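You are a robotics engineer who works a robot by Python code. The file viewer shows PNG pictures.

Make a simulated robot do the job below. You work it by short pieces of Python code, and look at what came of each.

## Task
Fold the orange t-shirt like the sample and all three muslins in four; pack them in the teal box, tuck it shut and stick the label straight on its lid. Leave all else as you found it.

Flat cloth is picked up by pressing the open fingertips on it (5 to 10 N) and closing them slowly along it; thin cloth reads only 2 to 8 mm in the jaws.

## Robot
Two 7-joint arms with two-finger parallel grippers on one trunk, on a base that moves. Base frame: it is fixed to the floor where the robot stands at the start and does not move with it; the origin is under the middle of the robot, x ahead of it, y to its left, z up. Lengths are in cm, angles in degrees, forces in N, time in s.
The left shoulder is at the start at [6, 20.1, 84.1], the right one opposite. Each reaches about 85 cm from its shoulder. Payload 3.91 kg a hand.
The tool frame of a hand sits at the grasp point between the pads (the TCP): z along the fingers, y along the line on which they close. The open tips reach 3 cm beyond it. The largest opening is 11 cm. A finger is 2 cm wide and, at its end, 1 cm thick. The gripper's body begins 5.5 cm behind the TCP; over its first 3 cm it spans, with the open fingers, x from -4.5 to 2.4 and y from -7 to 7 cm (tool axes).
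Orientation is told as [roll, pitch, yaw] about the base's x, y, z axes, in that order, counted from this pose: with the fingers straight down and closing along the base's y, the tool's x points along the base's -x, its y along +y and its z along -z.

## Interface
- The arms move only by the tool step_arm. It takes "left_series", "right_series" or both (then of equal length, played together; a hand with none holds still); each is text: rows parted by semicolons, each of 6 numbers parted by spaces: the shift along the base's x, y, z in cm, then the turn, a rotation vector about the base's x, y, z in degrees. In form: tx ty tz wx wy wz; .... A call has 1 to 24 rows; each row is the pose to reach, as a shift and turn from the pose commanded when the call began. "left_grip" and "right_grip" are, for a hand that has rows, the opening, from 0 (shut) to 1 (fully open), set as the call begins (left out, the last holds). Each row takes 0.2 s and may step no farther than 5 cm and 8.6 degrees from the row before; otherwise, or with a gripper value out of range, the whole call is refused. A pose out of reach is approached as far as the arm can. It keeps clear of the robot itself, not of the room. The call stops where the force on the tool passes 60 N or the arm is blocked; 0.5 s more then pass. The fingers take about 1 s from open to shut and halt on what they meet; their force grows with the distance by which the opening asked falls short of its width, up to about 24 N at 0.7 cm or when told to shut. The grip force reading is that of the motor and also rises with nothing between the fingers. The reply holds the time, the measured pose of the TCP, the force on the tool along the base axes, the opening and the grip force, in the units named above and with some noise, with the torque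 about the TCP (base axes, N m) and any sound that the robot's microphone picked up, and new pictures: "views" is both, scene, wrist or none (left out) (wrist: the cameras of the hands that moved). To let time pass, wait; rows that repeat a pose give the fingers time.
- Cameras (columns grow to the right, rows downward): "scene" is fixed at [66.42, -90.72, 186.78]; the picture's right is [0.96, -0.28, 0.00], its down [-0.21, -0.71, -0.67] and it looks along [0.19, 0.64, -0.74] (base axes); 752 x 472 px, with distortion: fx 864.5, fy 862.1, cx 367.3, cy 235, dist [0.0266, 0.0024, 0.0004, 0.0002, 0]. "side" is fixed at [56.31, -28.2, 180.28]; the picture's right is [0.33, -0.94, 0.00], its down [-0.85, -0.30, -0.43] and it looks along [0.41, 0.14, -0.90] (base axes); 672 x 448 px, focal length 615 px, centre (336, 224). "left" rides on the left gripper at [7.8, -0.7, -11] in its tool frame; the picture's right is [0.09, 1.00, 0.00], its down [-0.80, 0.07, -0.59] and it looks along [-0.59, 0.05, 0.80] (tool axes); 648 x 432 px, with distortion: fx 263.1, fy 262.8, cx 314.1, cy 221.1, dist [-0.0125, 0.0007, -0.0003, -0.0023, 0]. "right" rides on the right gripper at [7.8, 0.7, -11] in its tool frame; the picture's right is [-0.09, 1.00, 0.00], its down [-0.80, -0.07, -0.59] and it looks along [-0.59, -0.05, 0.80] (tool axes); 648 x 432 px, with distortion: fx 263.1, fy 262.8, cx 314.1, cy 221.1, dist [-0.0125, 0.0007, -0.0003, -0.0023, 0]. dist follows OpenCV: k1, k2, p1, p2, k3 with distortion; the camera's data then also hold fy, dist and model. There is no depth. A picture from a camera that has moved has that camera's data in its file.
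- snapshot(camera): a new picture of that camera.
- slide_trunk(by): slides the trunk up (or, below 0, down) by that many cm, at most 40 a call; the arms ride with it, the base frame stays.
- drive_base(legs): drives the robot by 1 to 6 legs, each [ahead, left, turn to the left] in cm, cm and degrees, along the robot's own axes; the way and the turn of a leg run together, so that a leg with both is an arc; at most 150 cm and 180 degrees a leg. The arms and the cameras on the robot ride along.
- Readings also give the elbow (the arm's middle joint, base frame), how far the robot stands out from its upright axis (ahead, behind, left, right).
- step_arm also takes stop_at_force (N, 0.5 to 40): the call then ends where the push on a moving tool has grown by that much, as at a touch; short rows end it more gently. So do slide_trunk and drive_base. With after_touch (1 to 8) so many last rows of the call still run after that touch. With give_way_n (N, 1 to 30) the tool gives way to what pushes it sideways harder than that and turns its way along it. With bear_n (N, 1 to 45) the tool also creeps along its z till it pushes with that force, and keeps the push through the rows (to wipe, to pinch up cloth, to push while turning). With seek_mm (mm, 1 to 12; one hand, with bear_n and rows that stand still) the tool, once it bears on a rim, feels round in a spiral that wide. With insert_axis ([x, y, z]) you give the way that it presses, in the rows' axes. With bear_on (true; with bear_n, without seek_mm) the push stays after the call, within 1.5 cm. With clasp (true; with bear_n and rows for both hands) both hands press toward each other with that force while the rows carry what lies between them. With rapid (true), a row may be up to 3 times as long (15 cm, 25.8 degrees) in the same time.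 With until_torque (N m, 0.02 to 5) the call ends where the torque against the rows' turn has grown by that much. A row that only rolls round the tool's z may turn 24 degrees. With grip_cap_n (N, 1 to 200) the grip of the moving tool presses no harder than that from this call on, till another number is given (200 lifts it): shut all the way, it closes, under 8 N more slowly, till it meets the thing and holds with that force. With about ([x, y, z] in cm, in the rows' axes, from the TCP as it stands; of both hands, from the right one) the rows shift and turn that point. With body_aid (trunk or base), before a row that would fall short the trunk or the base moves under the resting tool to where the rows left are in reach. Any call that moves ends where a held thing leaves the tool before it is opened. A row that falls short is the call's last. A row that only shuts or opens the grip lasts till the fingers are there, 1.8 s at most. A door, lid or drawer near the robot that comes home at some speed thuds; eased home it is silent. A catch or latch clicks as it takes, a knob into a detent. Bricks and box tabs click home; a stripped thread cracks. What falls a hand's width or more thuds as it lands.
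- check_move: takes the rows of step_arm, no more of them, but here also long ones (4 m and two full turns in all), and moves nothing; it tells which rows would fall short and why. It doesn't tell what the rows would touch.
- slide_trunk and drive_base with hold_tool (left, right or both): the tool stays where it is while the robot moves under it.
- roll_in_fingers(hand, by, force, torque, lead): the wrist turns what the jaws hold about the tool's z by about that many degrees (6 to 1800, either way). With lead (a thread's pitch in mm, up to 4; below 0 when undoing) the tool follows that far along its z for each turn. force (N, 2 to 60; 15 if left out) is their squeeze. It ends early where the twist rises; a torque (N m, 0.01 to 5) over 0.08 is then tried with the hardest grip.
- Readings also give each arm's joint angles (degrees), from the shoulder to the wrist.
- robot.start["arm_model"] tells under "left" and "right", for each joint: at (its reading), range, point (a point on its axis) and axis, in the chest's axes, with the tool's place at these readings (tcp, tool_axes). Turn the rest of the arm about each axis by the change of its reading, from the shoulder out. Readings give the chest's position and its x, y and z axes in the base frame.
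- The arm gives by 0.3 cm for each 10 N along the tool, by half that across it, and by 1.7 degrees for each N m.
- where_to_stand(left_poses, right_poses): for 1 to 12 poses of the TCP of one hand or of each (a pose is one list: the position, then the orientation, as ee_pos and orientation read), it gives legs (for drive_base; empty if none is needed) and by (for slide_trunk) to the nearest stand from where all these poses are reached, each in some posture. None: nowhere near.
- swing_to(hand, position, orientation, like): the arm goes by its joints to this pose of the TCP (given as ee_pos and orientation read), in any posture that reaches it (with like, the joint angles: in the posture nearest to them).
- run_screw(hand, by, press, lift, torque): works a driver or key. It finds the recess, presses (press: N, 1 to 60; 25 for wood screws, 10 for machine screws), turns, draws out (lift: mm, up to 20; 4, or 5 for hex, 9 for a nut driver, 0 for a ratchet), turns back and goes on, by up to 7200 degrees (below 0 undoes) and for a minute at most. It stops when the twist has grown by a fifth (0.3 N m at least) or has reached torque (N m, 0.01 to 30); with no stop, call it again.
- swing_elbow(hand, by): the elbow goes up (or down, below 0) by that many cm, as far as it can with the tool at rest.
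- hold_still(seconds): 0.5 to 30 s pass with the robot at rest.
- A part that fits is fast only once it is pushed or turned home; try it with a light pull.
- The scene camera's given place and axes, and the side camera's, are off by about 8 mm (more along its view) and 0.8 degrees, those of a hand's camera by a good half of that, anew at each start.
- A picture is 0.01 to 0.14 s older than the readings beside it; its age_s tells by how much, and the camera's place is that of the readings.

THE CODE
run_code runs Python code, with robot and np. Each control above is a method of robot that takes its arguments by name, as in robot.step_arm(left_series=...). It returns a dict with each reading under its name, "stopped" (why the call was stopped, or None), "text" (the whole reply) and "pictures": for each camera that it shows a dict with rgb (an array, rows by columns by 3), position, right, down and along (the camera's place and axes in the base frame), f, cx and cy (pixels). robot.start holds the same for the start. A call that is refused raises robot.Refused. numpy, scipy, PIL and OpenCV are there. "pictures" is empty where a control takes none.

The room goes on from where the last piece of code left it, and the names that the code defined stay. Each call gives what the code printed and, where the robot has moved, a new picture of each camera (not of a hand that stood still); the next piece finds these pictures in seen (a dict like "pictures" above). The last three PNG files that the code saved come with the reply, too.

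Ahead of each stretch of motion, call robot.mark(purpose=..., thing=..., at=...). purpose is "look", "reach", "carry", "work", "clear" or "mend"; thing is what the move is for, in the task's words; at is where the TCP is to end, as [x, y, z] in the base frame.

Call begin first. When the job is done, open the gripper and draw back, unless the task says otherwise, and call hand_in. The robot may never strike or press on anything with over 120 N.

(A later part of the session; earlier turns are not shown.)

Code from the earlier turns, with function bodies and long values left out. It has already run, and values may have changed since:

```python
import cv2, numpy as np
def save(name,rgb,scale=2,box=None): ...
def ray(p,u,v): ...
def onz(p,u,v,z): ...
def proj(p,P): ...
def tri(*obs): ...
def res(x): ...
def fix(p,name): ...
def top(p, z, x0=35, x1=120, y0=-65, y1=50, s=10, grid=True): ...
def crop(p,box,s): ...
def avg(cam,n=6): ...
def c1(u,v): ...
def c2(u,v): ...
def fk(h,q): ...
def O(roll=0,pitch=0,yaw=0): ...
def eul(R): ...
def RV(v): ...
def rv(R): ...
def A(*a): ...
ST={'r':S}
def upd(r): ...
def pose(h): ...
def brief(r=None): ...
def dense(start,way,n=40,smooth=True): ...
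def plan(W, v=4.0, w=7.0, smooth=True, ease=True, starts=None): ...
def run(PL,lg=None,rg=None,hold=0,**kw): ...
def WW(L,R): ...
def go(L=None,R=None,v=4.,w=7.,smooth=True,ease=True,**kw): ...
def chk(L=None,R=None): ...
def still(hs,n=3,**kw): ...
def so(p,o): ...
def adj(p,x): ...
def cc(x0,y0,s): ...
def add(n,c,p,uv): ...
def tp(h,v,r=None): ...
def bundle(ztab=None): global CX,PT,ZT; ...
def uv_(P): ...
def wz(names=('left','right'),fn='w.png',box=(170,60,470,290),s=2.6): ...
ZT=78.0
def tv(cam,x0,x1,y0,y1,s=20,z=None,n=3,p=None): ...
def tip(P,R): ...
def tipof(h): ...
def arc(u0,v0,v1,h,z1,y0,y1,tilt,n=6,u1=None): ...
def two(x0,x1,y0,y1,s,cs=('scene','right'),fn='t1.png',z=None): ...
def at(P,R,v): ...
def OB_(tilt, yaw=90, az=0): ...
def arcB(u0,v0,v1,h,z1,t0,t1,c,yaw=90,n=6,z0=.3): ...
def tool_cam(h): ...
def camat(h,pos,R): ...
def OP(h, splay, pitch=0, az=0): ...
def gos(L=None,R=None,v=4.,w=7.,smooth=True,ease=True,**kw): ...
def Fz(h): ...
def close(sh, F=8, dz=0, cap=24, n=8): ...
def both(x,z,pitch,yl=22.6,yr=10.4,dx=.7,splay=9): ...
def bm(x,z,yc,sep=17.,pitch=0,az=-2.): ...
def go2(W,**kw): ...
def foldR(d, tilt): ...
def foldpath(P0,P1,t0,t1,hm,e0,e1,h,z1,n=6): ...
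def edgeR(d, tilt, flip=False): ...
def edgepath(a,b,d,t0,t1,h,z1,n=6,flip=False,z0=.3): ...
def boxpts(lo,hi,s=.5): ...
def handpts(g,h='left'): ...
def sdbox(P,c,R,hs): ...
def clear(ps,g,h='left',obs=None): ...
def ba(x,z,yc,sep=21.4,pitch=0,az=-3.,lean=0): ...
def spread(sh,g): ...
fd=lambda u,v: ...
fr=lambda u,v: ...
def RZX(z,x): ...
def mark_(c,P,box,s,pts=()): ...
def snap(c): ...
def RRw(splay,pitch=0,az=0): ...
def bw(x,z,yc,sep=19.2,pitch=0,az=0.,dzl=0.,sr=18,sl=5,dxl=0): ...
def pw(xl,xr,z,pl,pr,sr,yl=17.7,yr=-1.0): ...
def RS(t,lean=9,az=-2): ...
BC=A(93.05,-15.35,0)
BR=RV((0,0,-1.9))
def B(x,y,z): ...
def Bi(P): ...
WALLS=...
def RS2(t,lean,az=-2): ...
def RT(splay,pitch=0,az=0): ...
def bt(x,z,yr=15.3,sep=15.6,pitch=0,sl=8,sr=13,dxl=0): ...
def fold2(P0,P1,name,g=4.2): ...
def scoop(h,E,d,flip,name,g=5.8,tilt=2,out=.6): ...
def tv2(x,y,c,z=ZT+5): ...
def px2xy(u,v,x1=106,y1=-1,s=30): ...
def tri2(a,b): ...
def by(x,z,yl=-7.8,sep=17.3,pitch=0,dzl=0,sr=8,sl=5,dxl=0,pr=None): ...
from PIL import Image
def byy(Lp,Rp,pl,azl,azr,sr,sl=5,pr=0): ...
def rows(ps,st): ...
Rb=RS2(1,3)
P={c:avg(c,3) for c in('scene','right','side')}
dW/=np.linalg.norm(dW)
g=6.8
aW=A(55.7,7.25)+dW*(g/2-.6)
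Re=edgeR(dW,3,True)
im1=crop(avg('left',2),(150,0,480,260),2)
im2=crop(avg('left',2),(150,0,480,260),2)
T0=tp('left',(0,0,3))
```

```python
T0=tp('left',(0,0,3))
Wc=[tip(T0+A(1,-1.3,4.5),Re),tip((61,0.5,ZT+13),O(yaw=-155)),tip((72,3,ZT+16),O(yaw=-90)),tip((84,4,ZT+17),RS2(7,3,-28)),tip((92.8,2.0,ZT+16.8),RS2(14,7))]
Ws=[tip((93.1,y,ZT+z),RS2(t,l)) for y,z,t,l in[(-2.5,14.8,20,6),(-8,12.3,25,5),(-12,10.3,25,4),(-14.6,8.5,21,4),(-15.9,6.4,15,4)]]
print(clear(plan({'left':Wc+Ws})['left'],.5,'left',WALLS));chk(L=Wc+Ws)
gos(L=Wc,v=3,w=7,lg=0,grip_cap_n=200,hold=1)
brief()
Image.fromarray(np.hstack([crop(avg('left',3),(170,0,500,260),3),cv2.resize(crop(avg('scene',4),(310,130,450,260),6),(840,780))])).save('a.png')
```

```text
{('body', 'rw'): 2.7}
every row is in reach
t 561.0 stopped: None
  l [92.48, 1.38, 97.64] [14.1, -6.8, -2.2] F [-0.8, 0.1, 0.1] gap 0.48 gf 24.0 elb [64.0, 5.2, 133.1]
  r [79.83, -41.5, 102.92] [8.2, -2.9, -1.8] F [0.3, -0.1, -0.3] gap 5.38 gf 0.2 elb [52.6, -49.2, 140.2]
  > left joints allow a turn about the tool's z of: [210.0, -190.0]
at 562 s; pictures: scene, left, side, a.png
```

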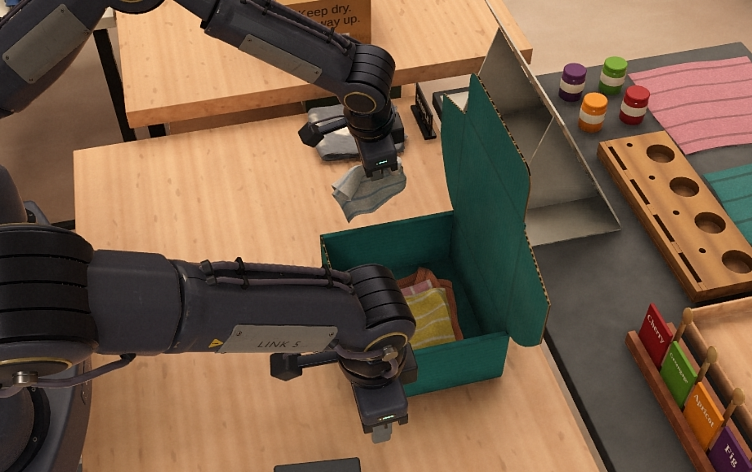

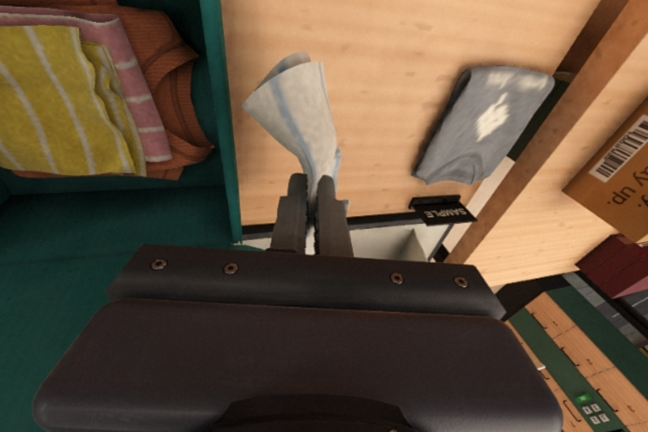

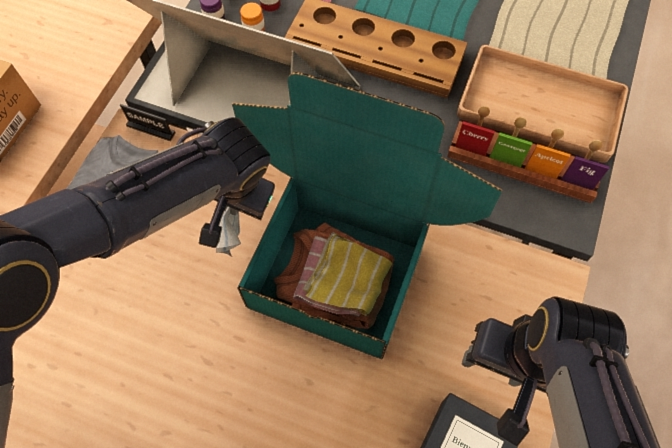

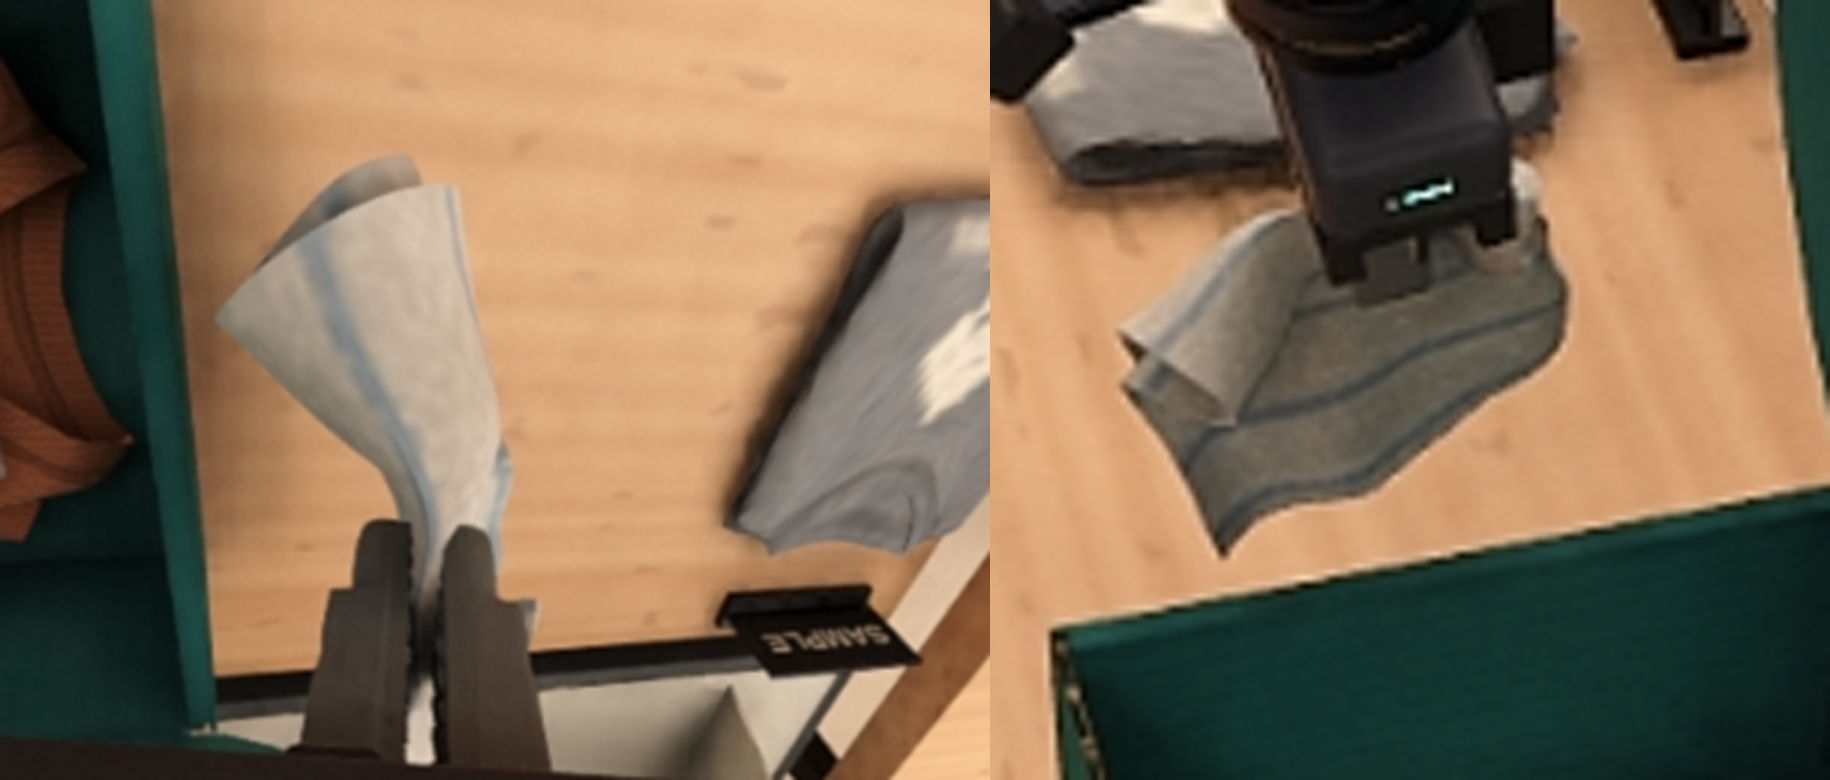

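```python
Ws=[tip((93.1,y,ZT+z),RS2(t,l)) for y,z,t,l in[(-2.5,14.0,17,6),(-7.3,11.9,18,5),(-11,10.1,14,4),(-14.2,8.3,7,4),(-15.6,7.0,2,4)]]
print(clear(plan({'left':Ws})['left'],.5,'left',WALLS))
gos(L=Ws,v=2.2,hold=1)
brief()
P={c:avg(c,3) for c in('scene','left','right','side')}
Image.fromarray(np.hstack([crop(P['left'],(170,0,500,260),3),crop(P['right'],(400,90,540,220),6)])).save('a.png')
```

```text
{('fing', 'lw'): 2.3}
t 564.4 stopped: None
  l [92.91, -15.82, 87.94] [1.9, -4.0, -1.9] F [-0.8, -0.3, 0.0] gap 0.48 gf 24.1 elb [67.7, -2.0, 123.3]
  r [79.82, -41.55, 102.91] [8.2, -2.9, -1.8] F [0.4, -0.2, -0.3] gap 5.38 gf 0.1 elb [52.6, -49.2, 140.3]
  > left joints allow a turn about the tool's z of: [210.0, -160.0]
at 564 s; pictures: scene, left, side, a.png
```

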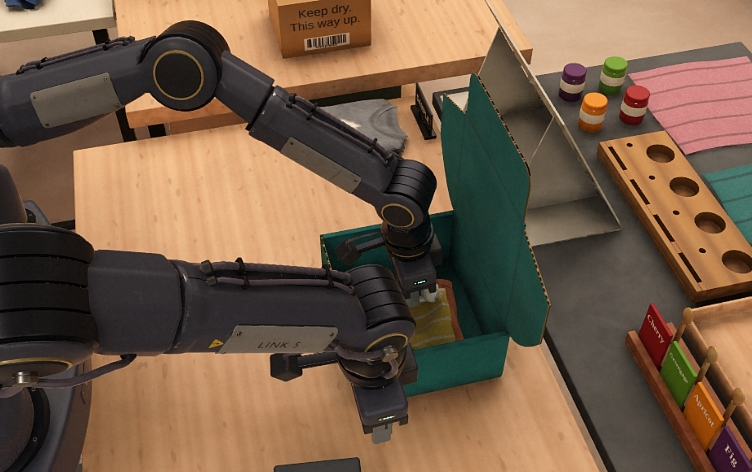

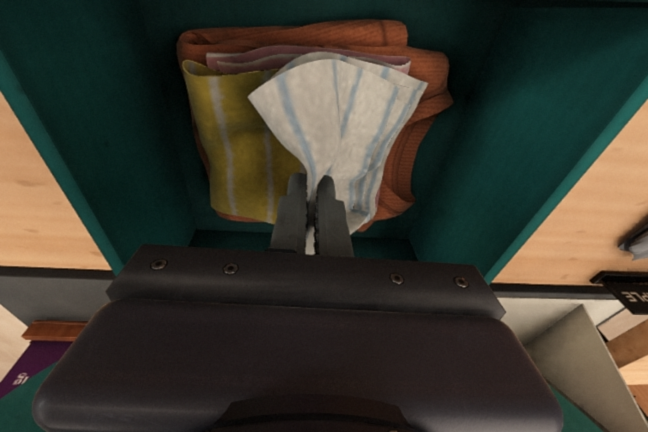

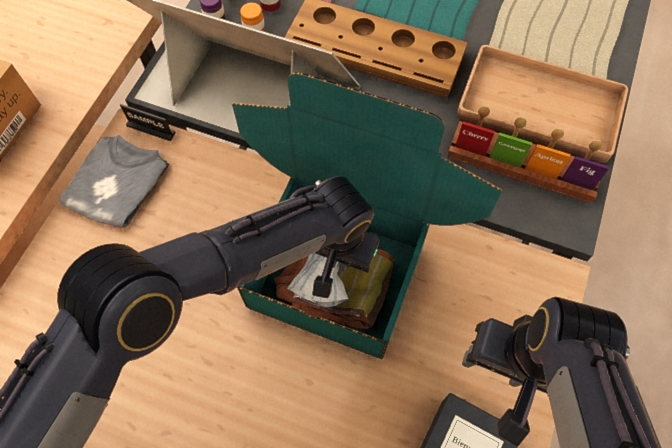

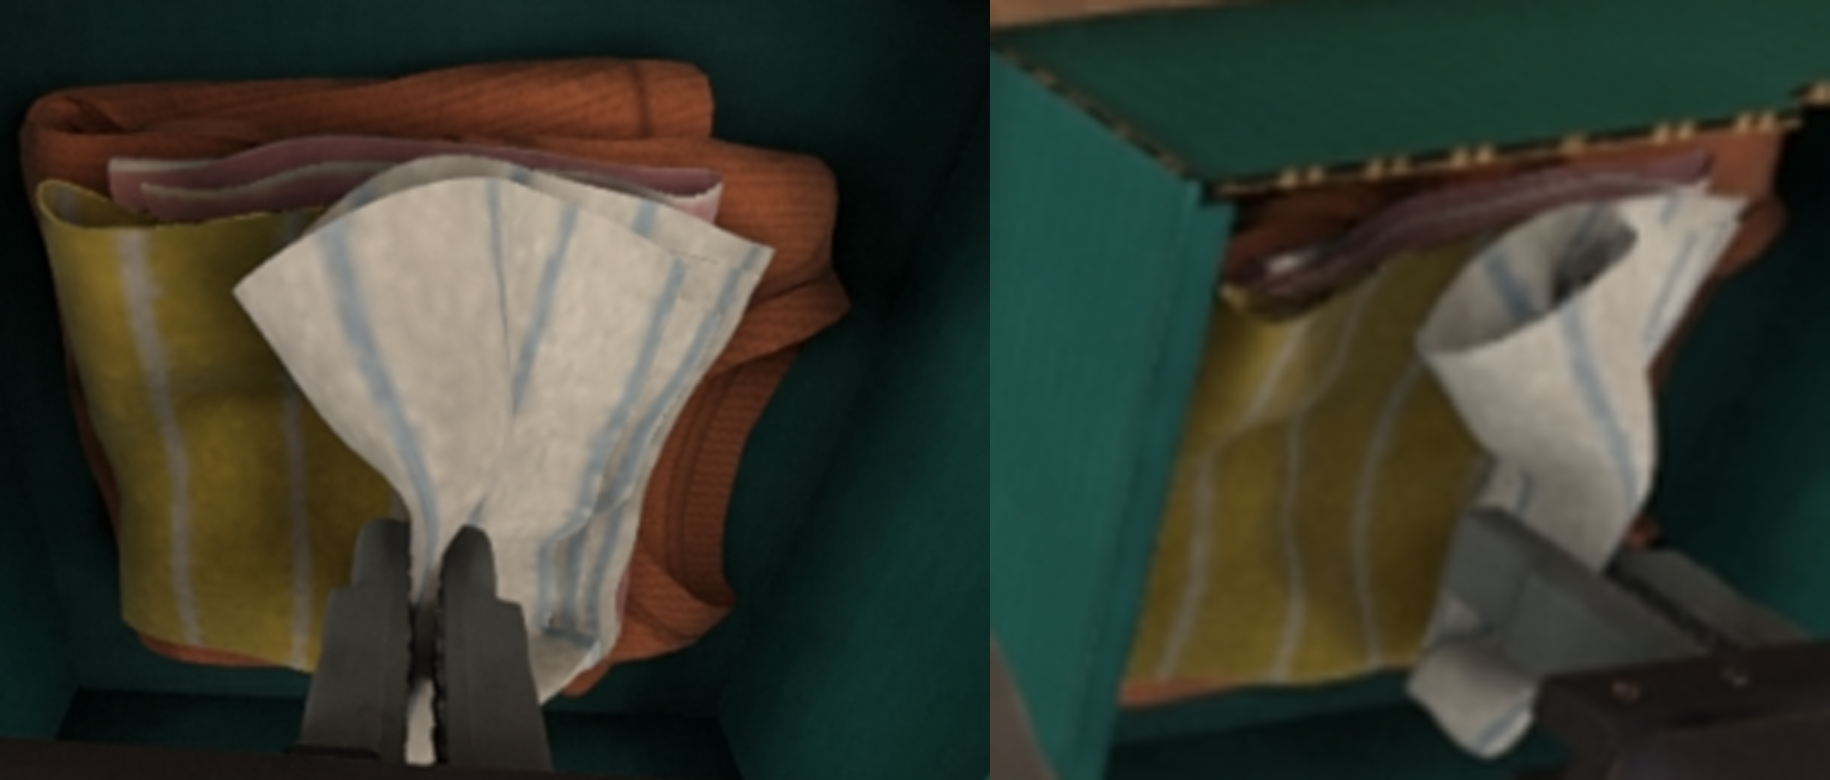

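```python
go(L=[tip((93.0,-16.8,ZT+5.1),RS2(3,4))],v=1.2);print(Fz('left'))
W1=[tip((92.9,-19.7,ZT+5.0),RS2(3,4))]
print(clear(W1,6.4,'left',WALLS))
go(L=W1,lg=6.4,v=.75,ease=False,hold=2)
im1=crop(avg('left',2),(130,0,500,260),2.4);im3=crop(avg('right',2),(400,90,540,220),4.8)
robot.mark(purpose='clear',thing='white muslin',at=[92,-19.5,ZT+12])
gos(L=[tip((92.7,-19.6,ZT+9),RS2(2,4))],v=2.6)
brief()
P={c:avg(c,3) for c in('scene','left','right','side')}
Image.fromarray(np.hstack([im1,crop(P['left'],(130,0,500,260),2.4)])).save('a.png')
Image.fromarray(np.hstack([im3,crop(P['right'],(400,90,540,220),4.8)])).save('b.png')
```

```text
-0.1
{('fing', 'rw'): 1.9, ('body', 'rw'): 2.3}
t 567.8 stopped: None
  l [92.48, -19.75, 89.99] [2.2, -3.8, -2.0] F [-0.5, -0.3, 0.0] gap 6.38 gf 0.1 elb [67.0, -4.6, 123.2]
  r [79.83, -41.56, 102.91] [8.2, -2.9, -1.8] F [0.4, -0.2, -0.4] gap 5.38 gf 0.1 elb [52.7, -49.2, 140.3]
  > left joints allow a turn about the tool's z of: [210.0, -150.0]
at 568 s; pictures: scene, left, side, a.png, b.png
```

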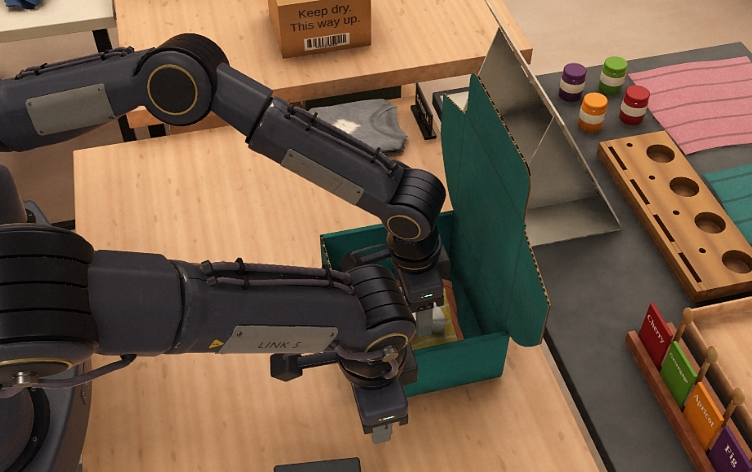

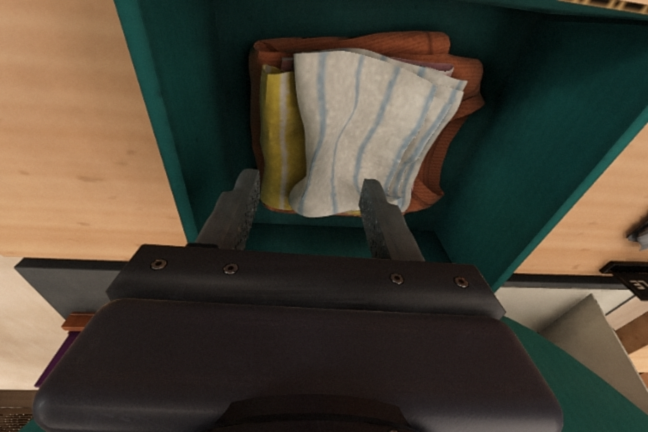

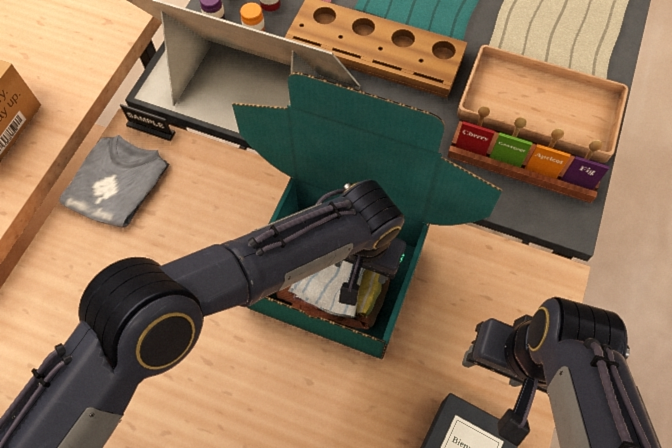

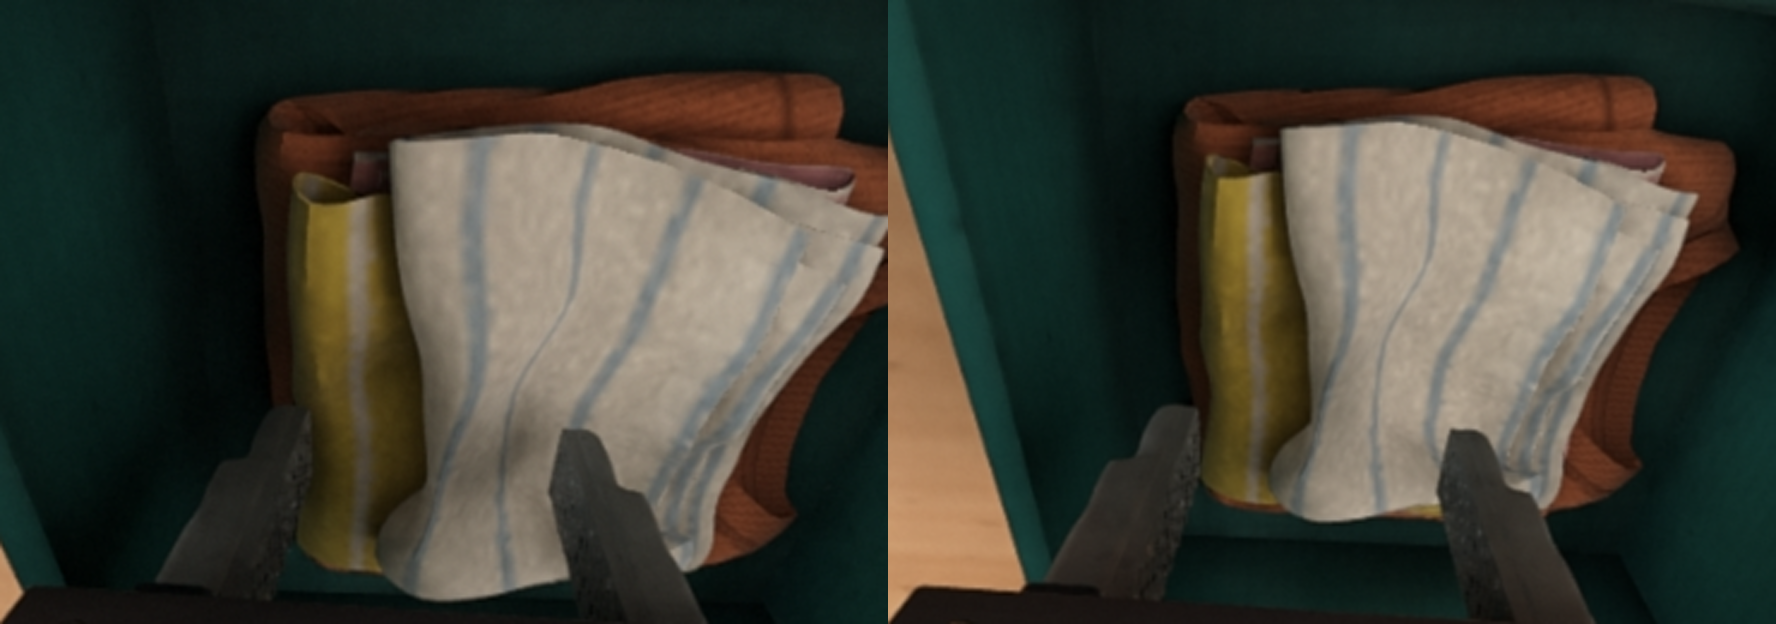

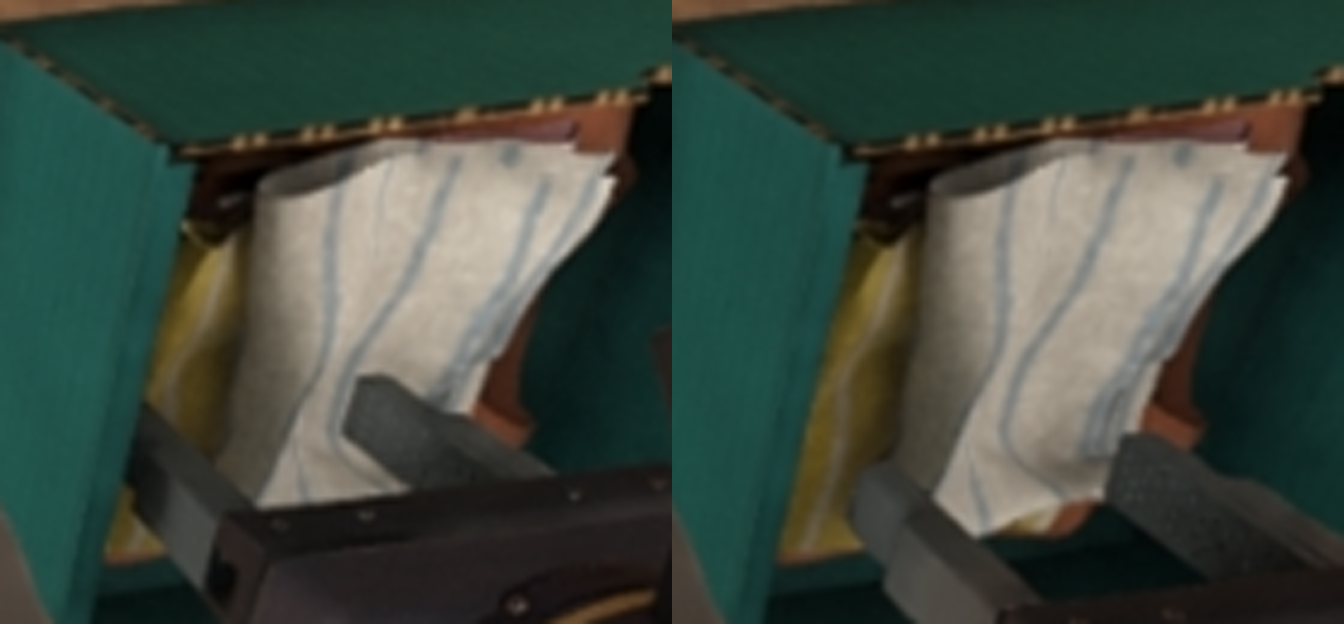

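```python
Image.fromarray(np.hstack([tv(c,82,103,-27,-4,s=28,z=ZT+4.6,p=P[c]) for c in('left','right','side')])).save('t1.png')
```

```text
at 568 s; pictures: t1.png
```

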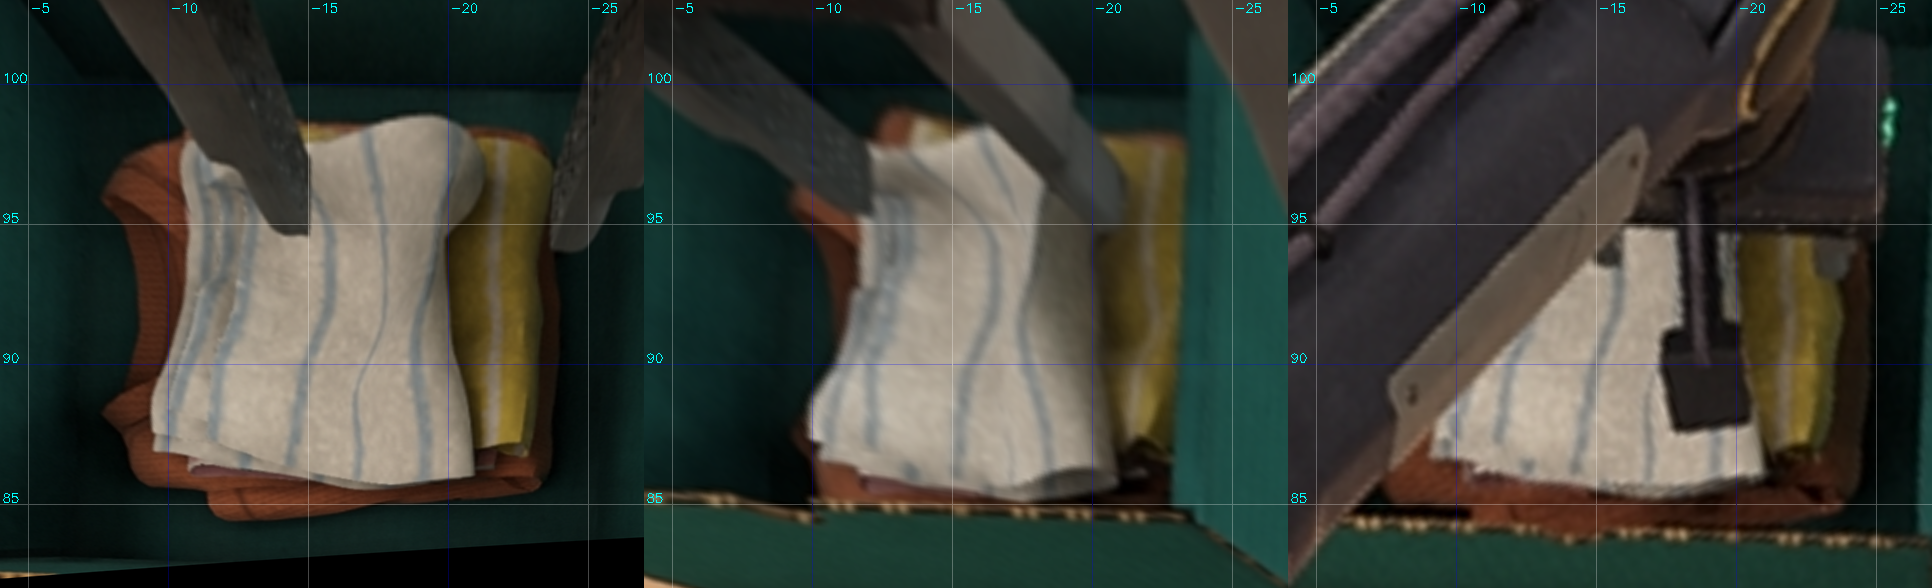

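```python
robot.mark(purpose='work',thing='white muslin, smooth it flat',at=[93.2,-16.1,ZT+7])
Rb=RS2(0,4)
gos(L=[tip((93.2,-16.0,ZT+9),Rb),tip((93.4,-16.0,ZT+6.5),Rb),tip((93.4,-16.2,ZT+3.8),Rb)],lg=4.4,v=2,hold=1);print(Fz('left'))
im1=crop(avg('left',2),(150,0,480,260),2)
still(['left'],n=4,lg=6.6);print(Fz('left'))
im2=crop(avg('left',2),(150,0,480,260),2)
robot.mark(purpose='clear',thing='white muslin',at=[91,-15,ZT+16])
gos(L=[tip((93.4,-16.2,ZT+6.5),Rb),tip((91,-15,ZT+13),Rb)],v=3)
P={c:avg(c,3) for c in('scene','left','right','side')}
Image.fromarray(np.hstack([im1,im2,crop(P['left'],(150,0,480,260),2)])).save('a.png')
Image.fromarray(np.hstack([tv(c,82,103,-27,-4,s=28,z=ZT+4.6,p=P[c]) for c in('left','right','side')])).save('t1.png')
```

```text
0.0
0.1
at 573 s; pictures: scene, left, side, a.png, t1.png
```

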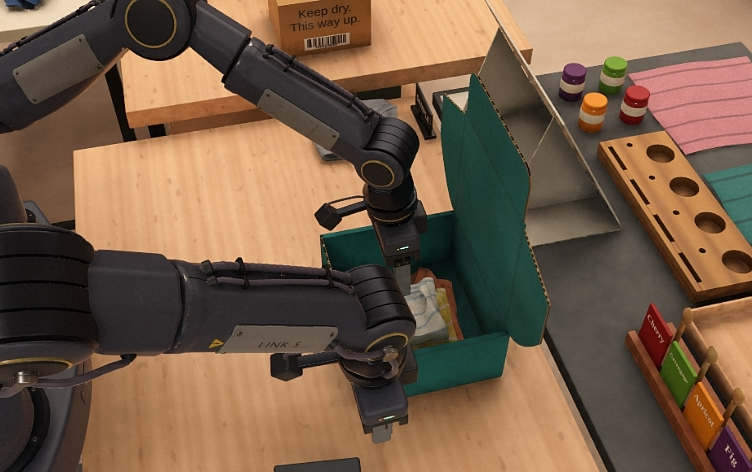

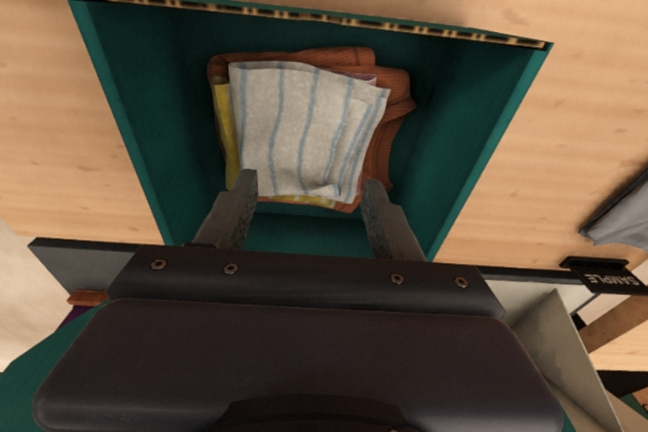

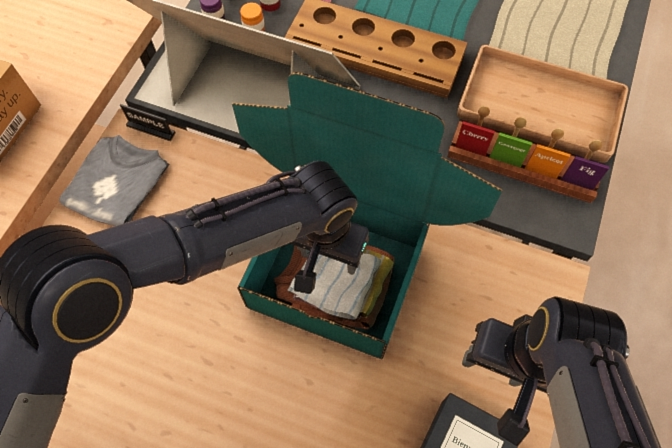

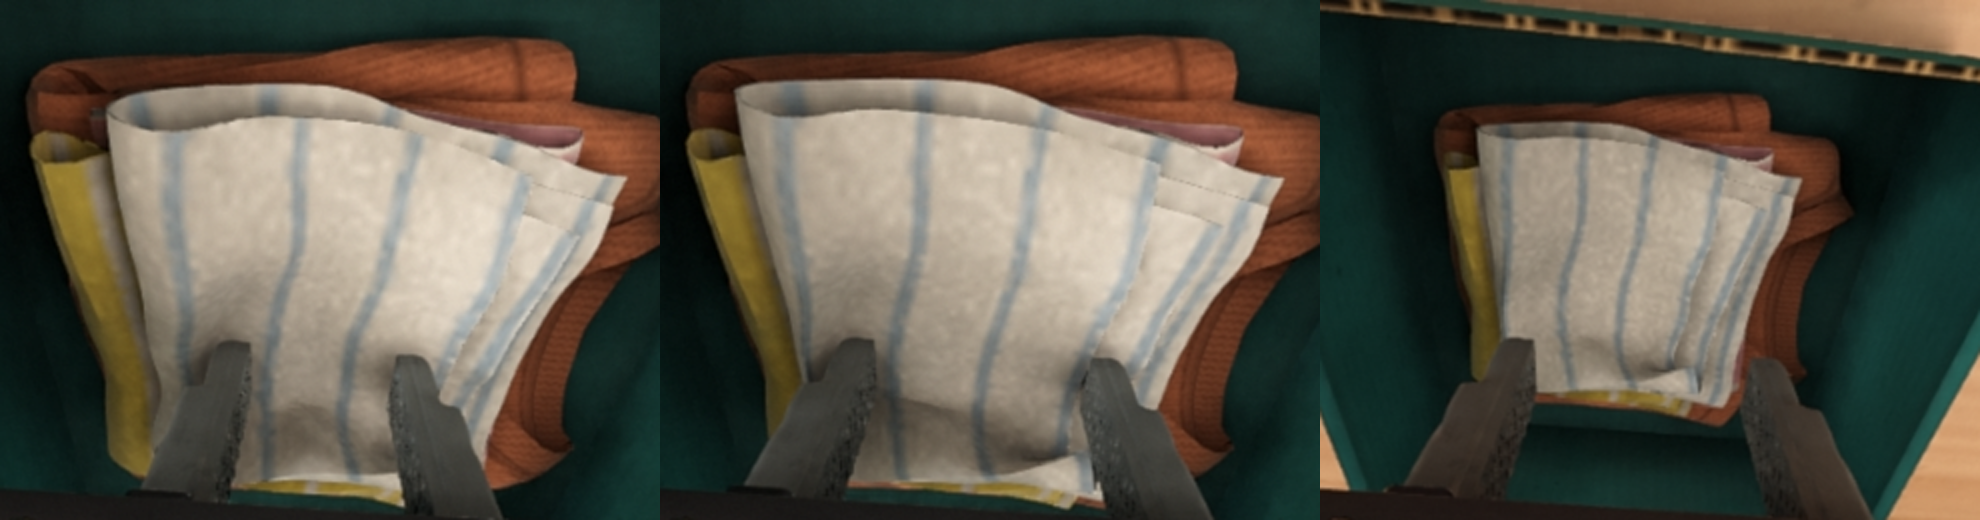

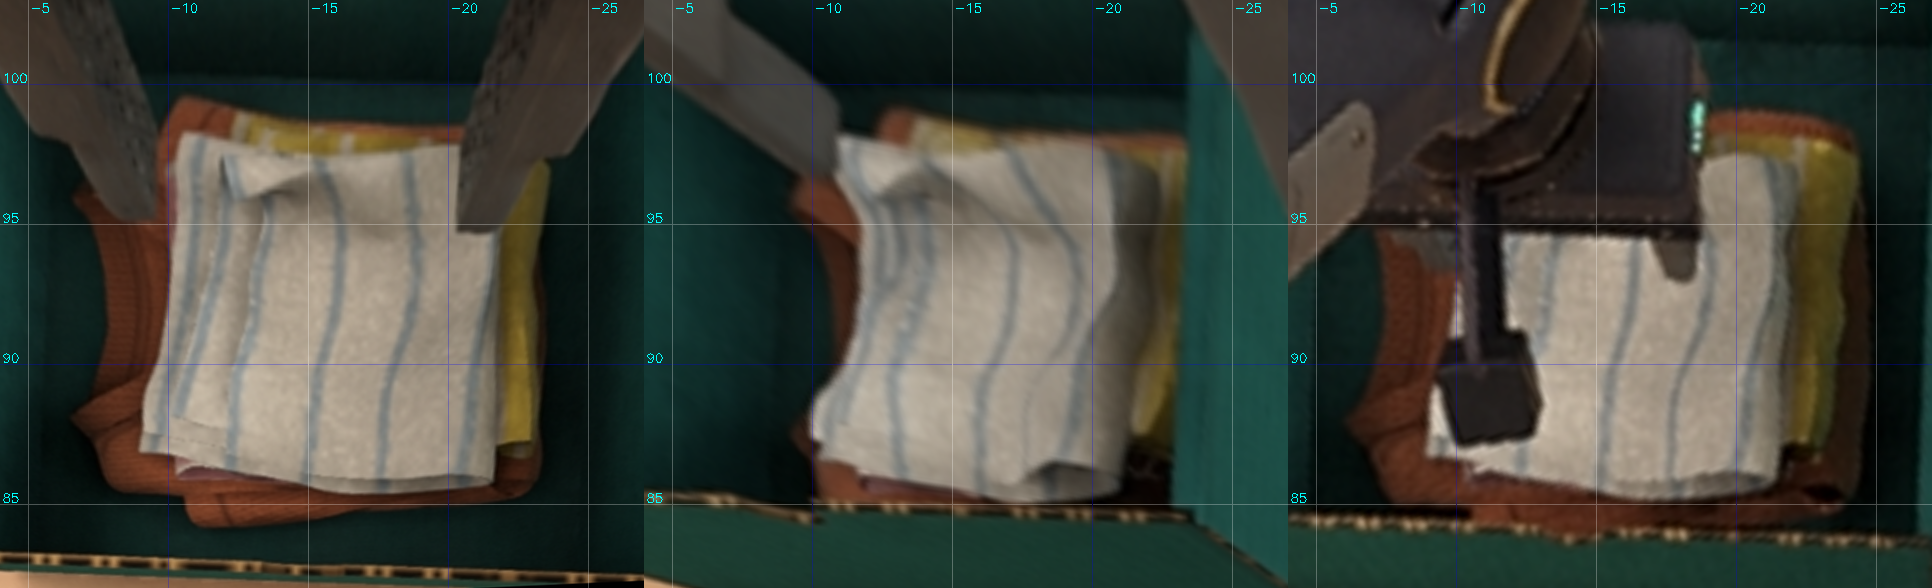

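```python
robot.mark(purpose='work',thing='white muslin, even the edges',at=[91.8,-13,ZT+6.7])
gos(L=[tip((91.6,-15.2,ZT+9),Rb),tip((92,-15.4,ZT+6),Rb),tip((92,-15.3,ZT+3.75),Rb)],lg=0,v=2,hold=1);print(Fz('left'),ST['r']['left_finger_gap'])
im1=crop(avg('left',2),(150,0,480,260),2.4)
go(L=[tip((91.85,-13.1,ZT+3.65),Rb)],v=.7,ease=False,hold=1);print(Fz('left'))
Image.fromarray(np.hstack([im1,crop(avg('left',2),(150,0,480,260),2.4)])).save('a.png')
```

```text
-0.1 0.0
-0.1
at 575 s; pictures: scene, left, side, a.png
```

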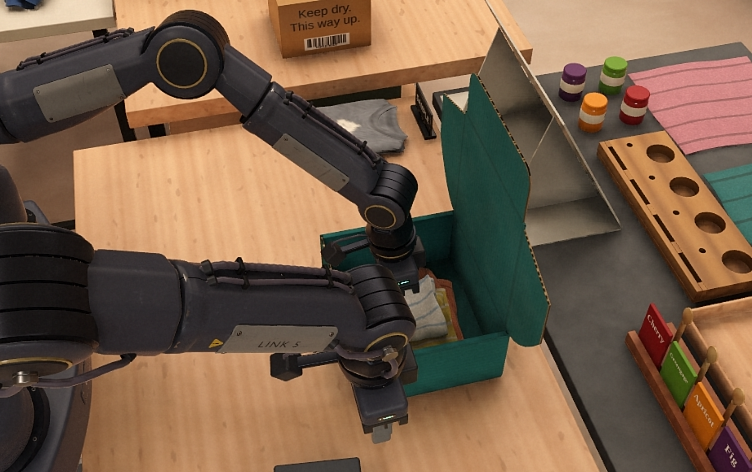

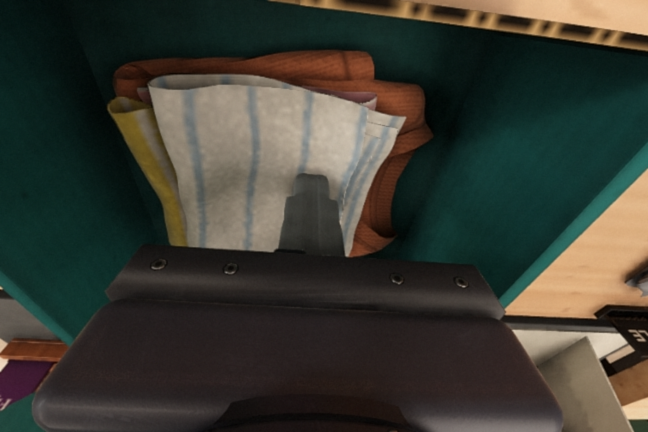

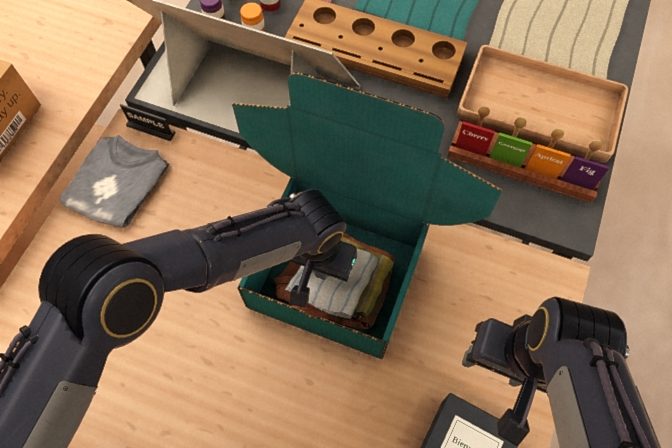

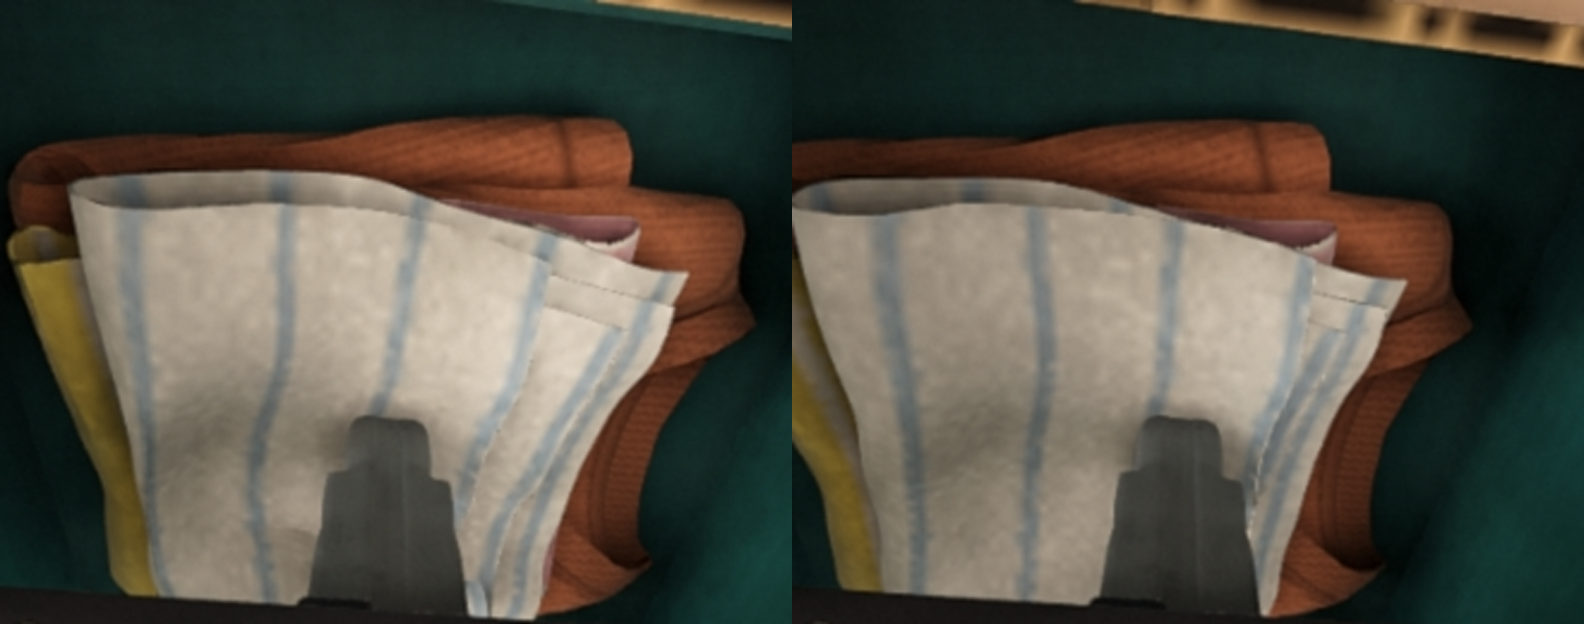

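```python
go(L=[tip((91.6,-12.1,ZT+3.7),Rb)],v=.6,ease=False)
robot.mark(purpose='clear',thing='white muslin',at=[88,-6,ZT+21])
gos(L=[tip((91.6,-12.1,ZT+6.5),Rb),tip((90.5,-11,ZT+13),Rb),tip((88,-6,ZT+18),RS2(-3,4))],v=3.5)
P={c:avg(c,4) for c in('scene','left','right','side')}
Image.fromarray(np.hstack([tv(c,82,103,-27,-4,s=28,z=ZT+4.6,p=P[c]) for c in('left','right','side')])).save('t1.png')
brief()
```

```text
t 577.8 stopped: None
  l [87.77, -5.78, 98.93] [-2.8, -4.1, -1.9] F [-0.7, -0.4, -0.3] gap 0.0 gf 18.9 elb [62.3, 8.3, 135.1]
  r [79.84, -41.51, 102.92] [8.2, -2.9, -1.8] F [0.6, 0.2, -0.5] gap 5.38 gf 0.0 elb [52.6, -49.2, 140.2]
  > left joints allow a turn about the tool's z of: [220.0, -190.0]
at 578 s; pictures: scene, left, side, t1.png
```

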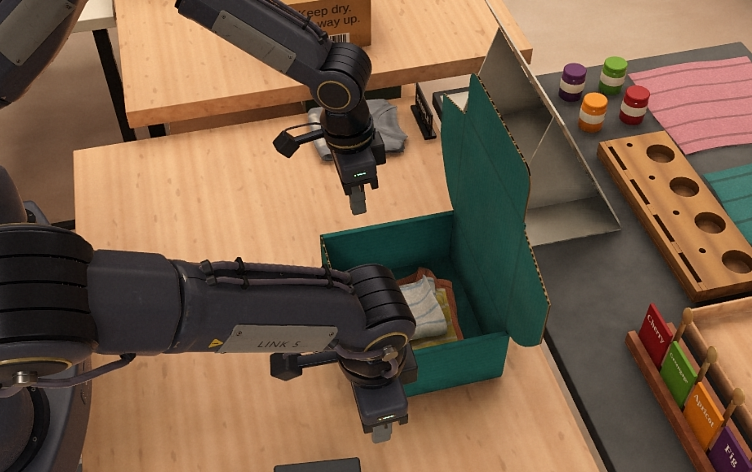

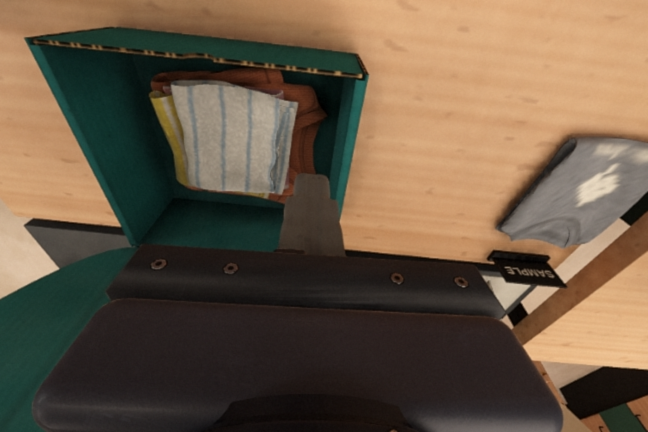

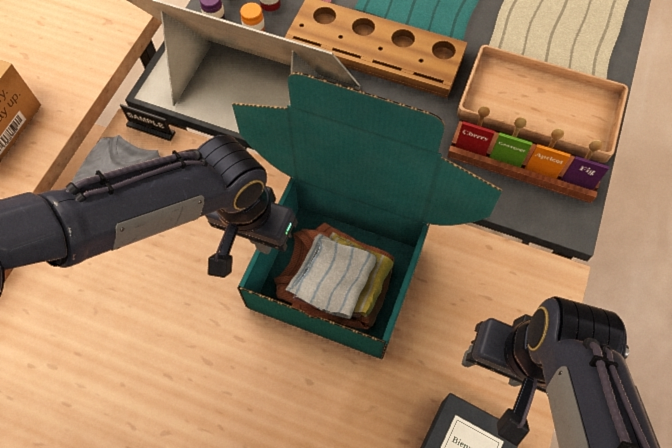

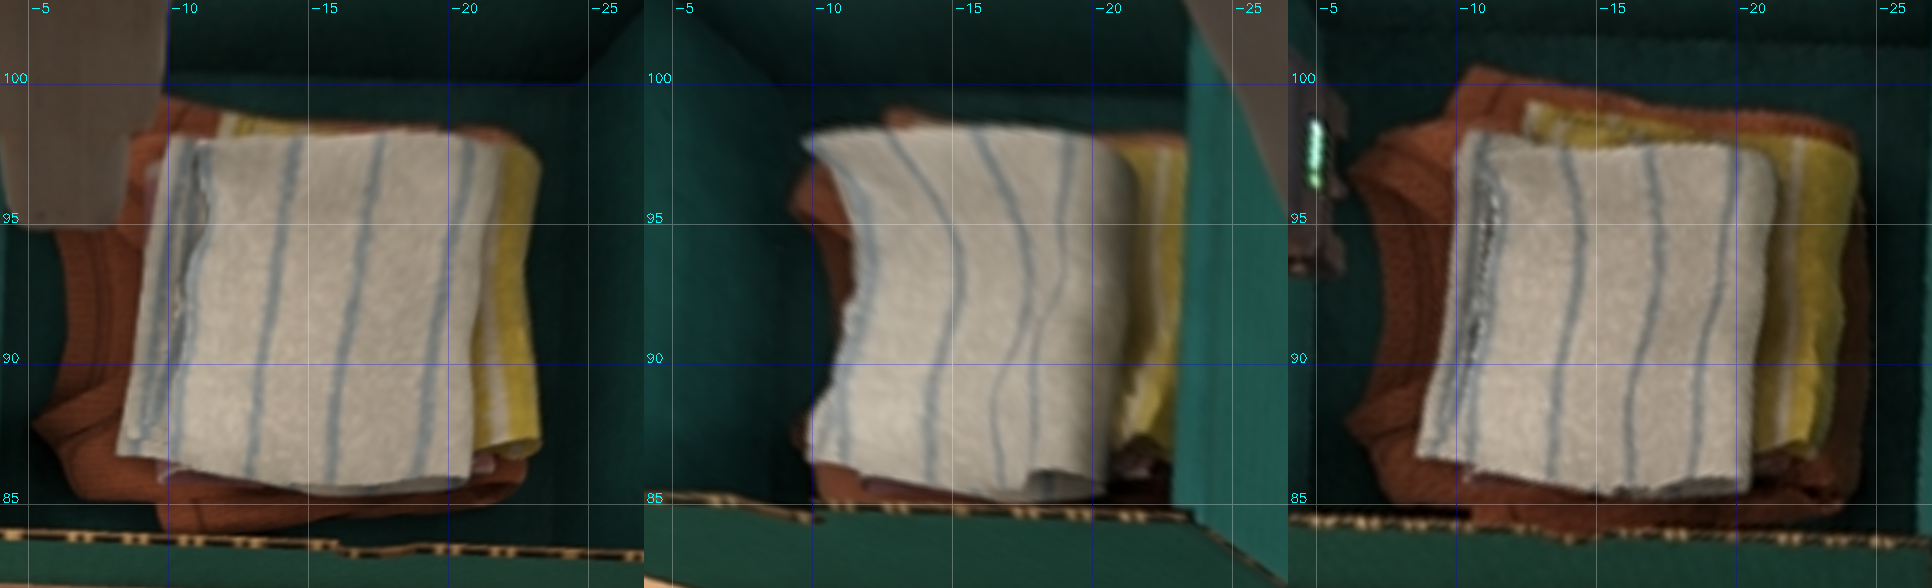

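```python
print(BC,BR)
def rect(p,O0,U,V,u0,u1,v0,v1,s=16):
    us=np.arange(u0,u1,1/s);vs=np.arange(v1,v0,-1/s);Ug,Vg=np.meshgrid(us,vs)
    X=O0+Ug.reshape(-1,1)*U+Vg.reshape(-1,1)*V
    uv=proj(p,X).astype('f4');bad=((X-p['position'])@p['along'])<=0;uv[bad]=-1
    im=cv2.remap(p['rgb'],uv[:,0].reshape(Ug.shape),uv[:,1].reshape(Ug.shape),cv2.INTER_CUBIC);ov=im.copy()
    for u in range(int(np.ceil(u0/5)*5),int(u1)+1,5): c=int((u-u0)*s);cv2.line(ov,(c,0),(c,im.shape[0]),(255,255,255),1)
    for v in range(int(np.ceil(v0/5)*5),int(v1)+1,5): c=int((v1-v)*s);cv2.line(ov,(0,c),(im.shape[1],c),(255,255,255),1)
    im=cv2.addWeighted(im,.75,ov,.25,0)
    for u in range(int(np.ceil(u0/5)*5),int(u1)+1,5): cv2.putText(im,str(u),(int((u-u0)*s)+2,12),0,.42,(0,255,255),1)
    for v in range(int(np.ceil(v0/5)*5),int(v1)+1,5): cv2.putText(im,str(v),(2,int((v1-v)*s)-2),0,.42,(0,255,255),1)
    return im
def gam(im,g=.6): return (255*(im/255.)**g).astype('u1')
P={c:fix(avg(c,8),c) for c in('scene','side')}
H0=B(10.55,0,0);H0[2]=88.5;print(H0)
Image.fromarray(gam(np.hstack([rect(P[c],H0,-BR[:,1],A(0,0,1),-24,24,-4,32,s=19) for c in('side','scene')]))).save('t1.png')
```

```text
[ 93.05 -15.35   0.  ] [[ 1.    0.03  0.  ]
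 [-0.03  1.   -0.  ]
 [-0.    0.    1.  ]]
[103.59 -15.7   88.5 ]
at 578 s; pictures: t1.png
```

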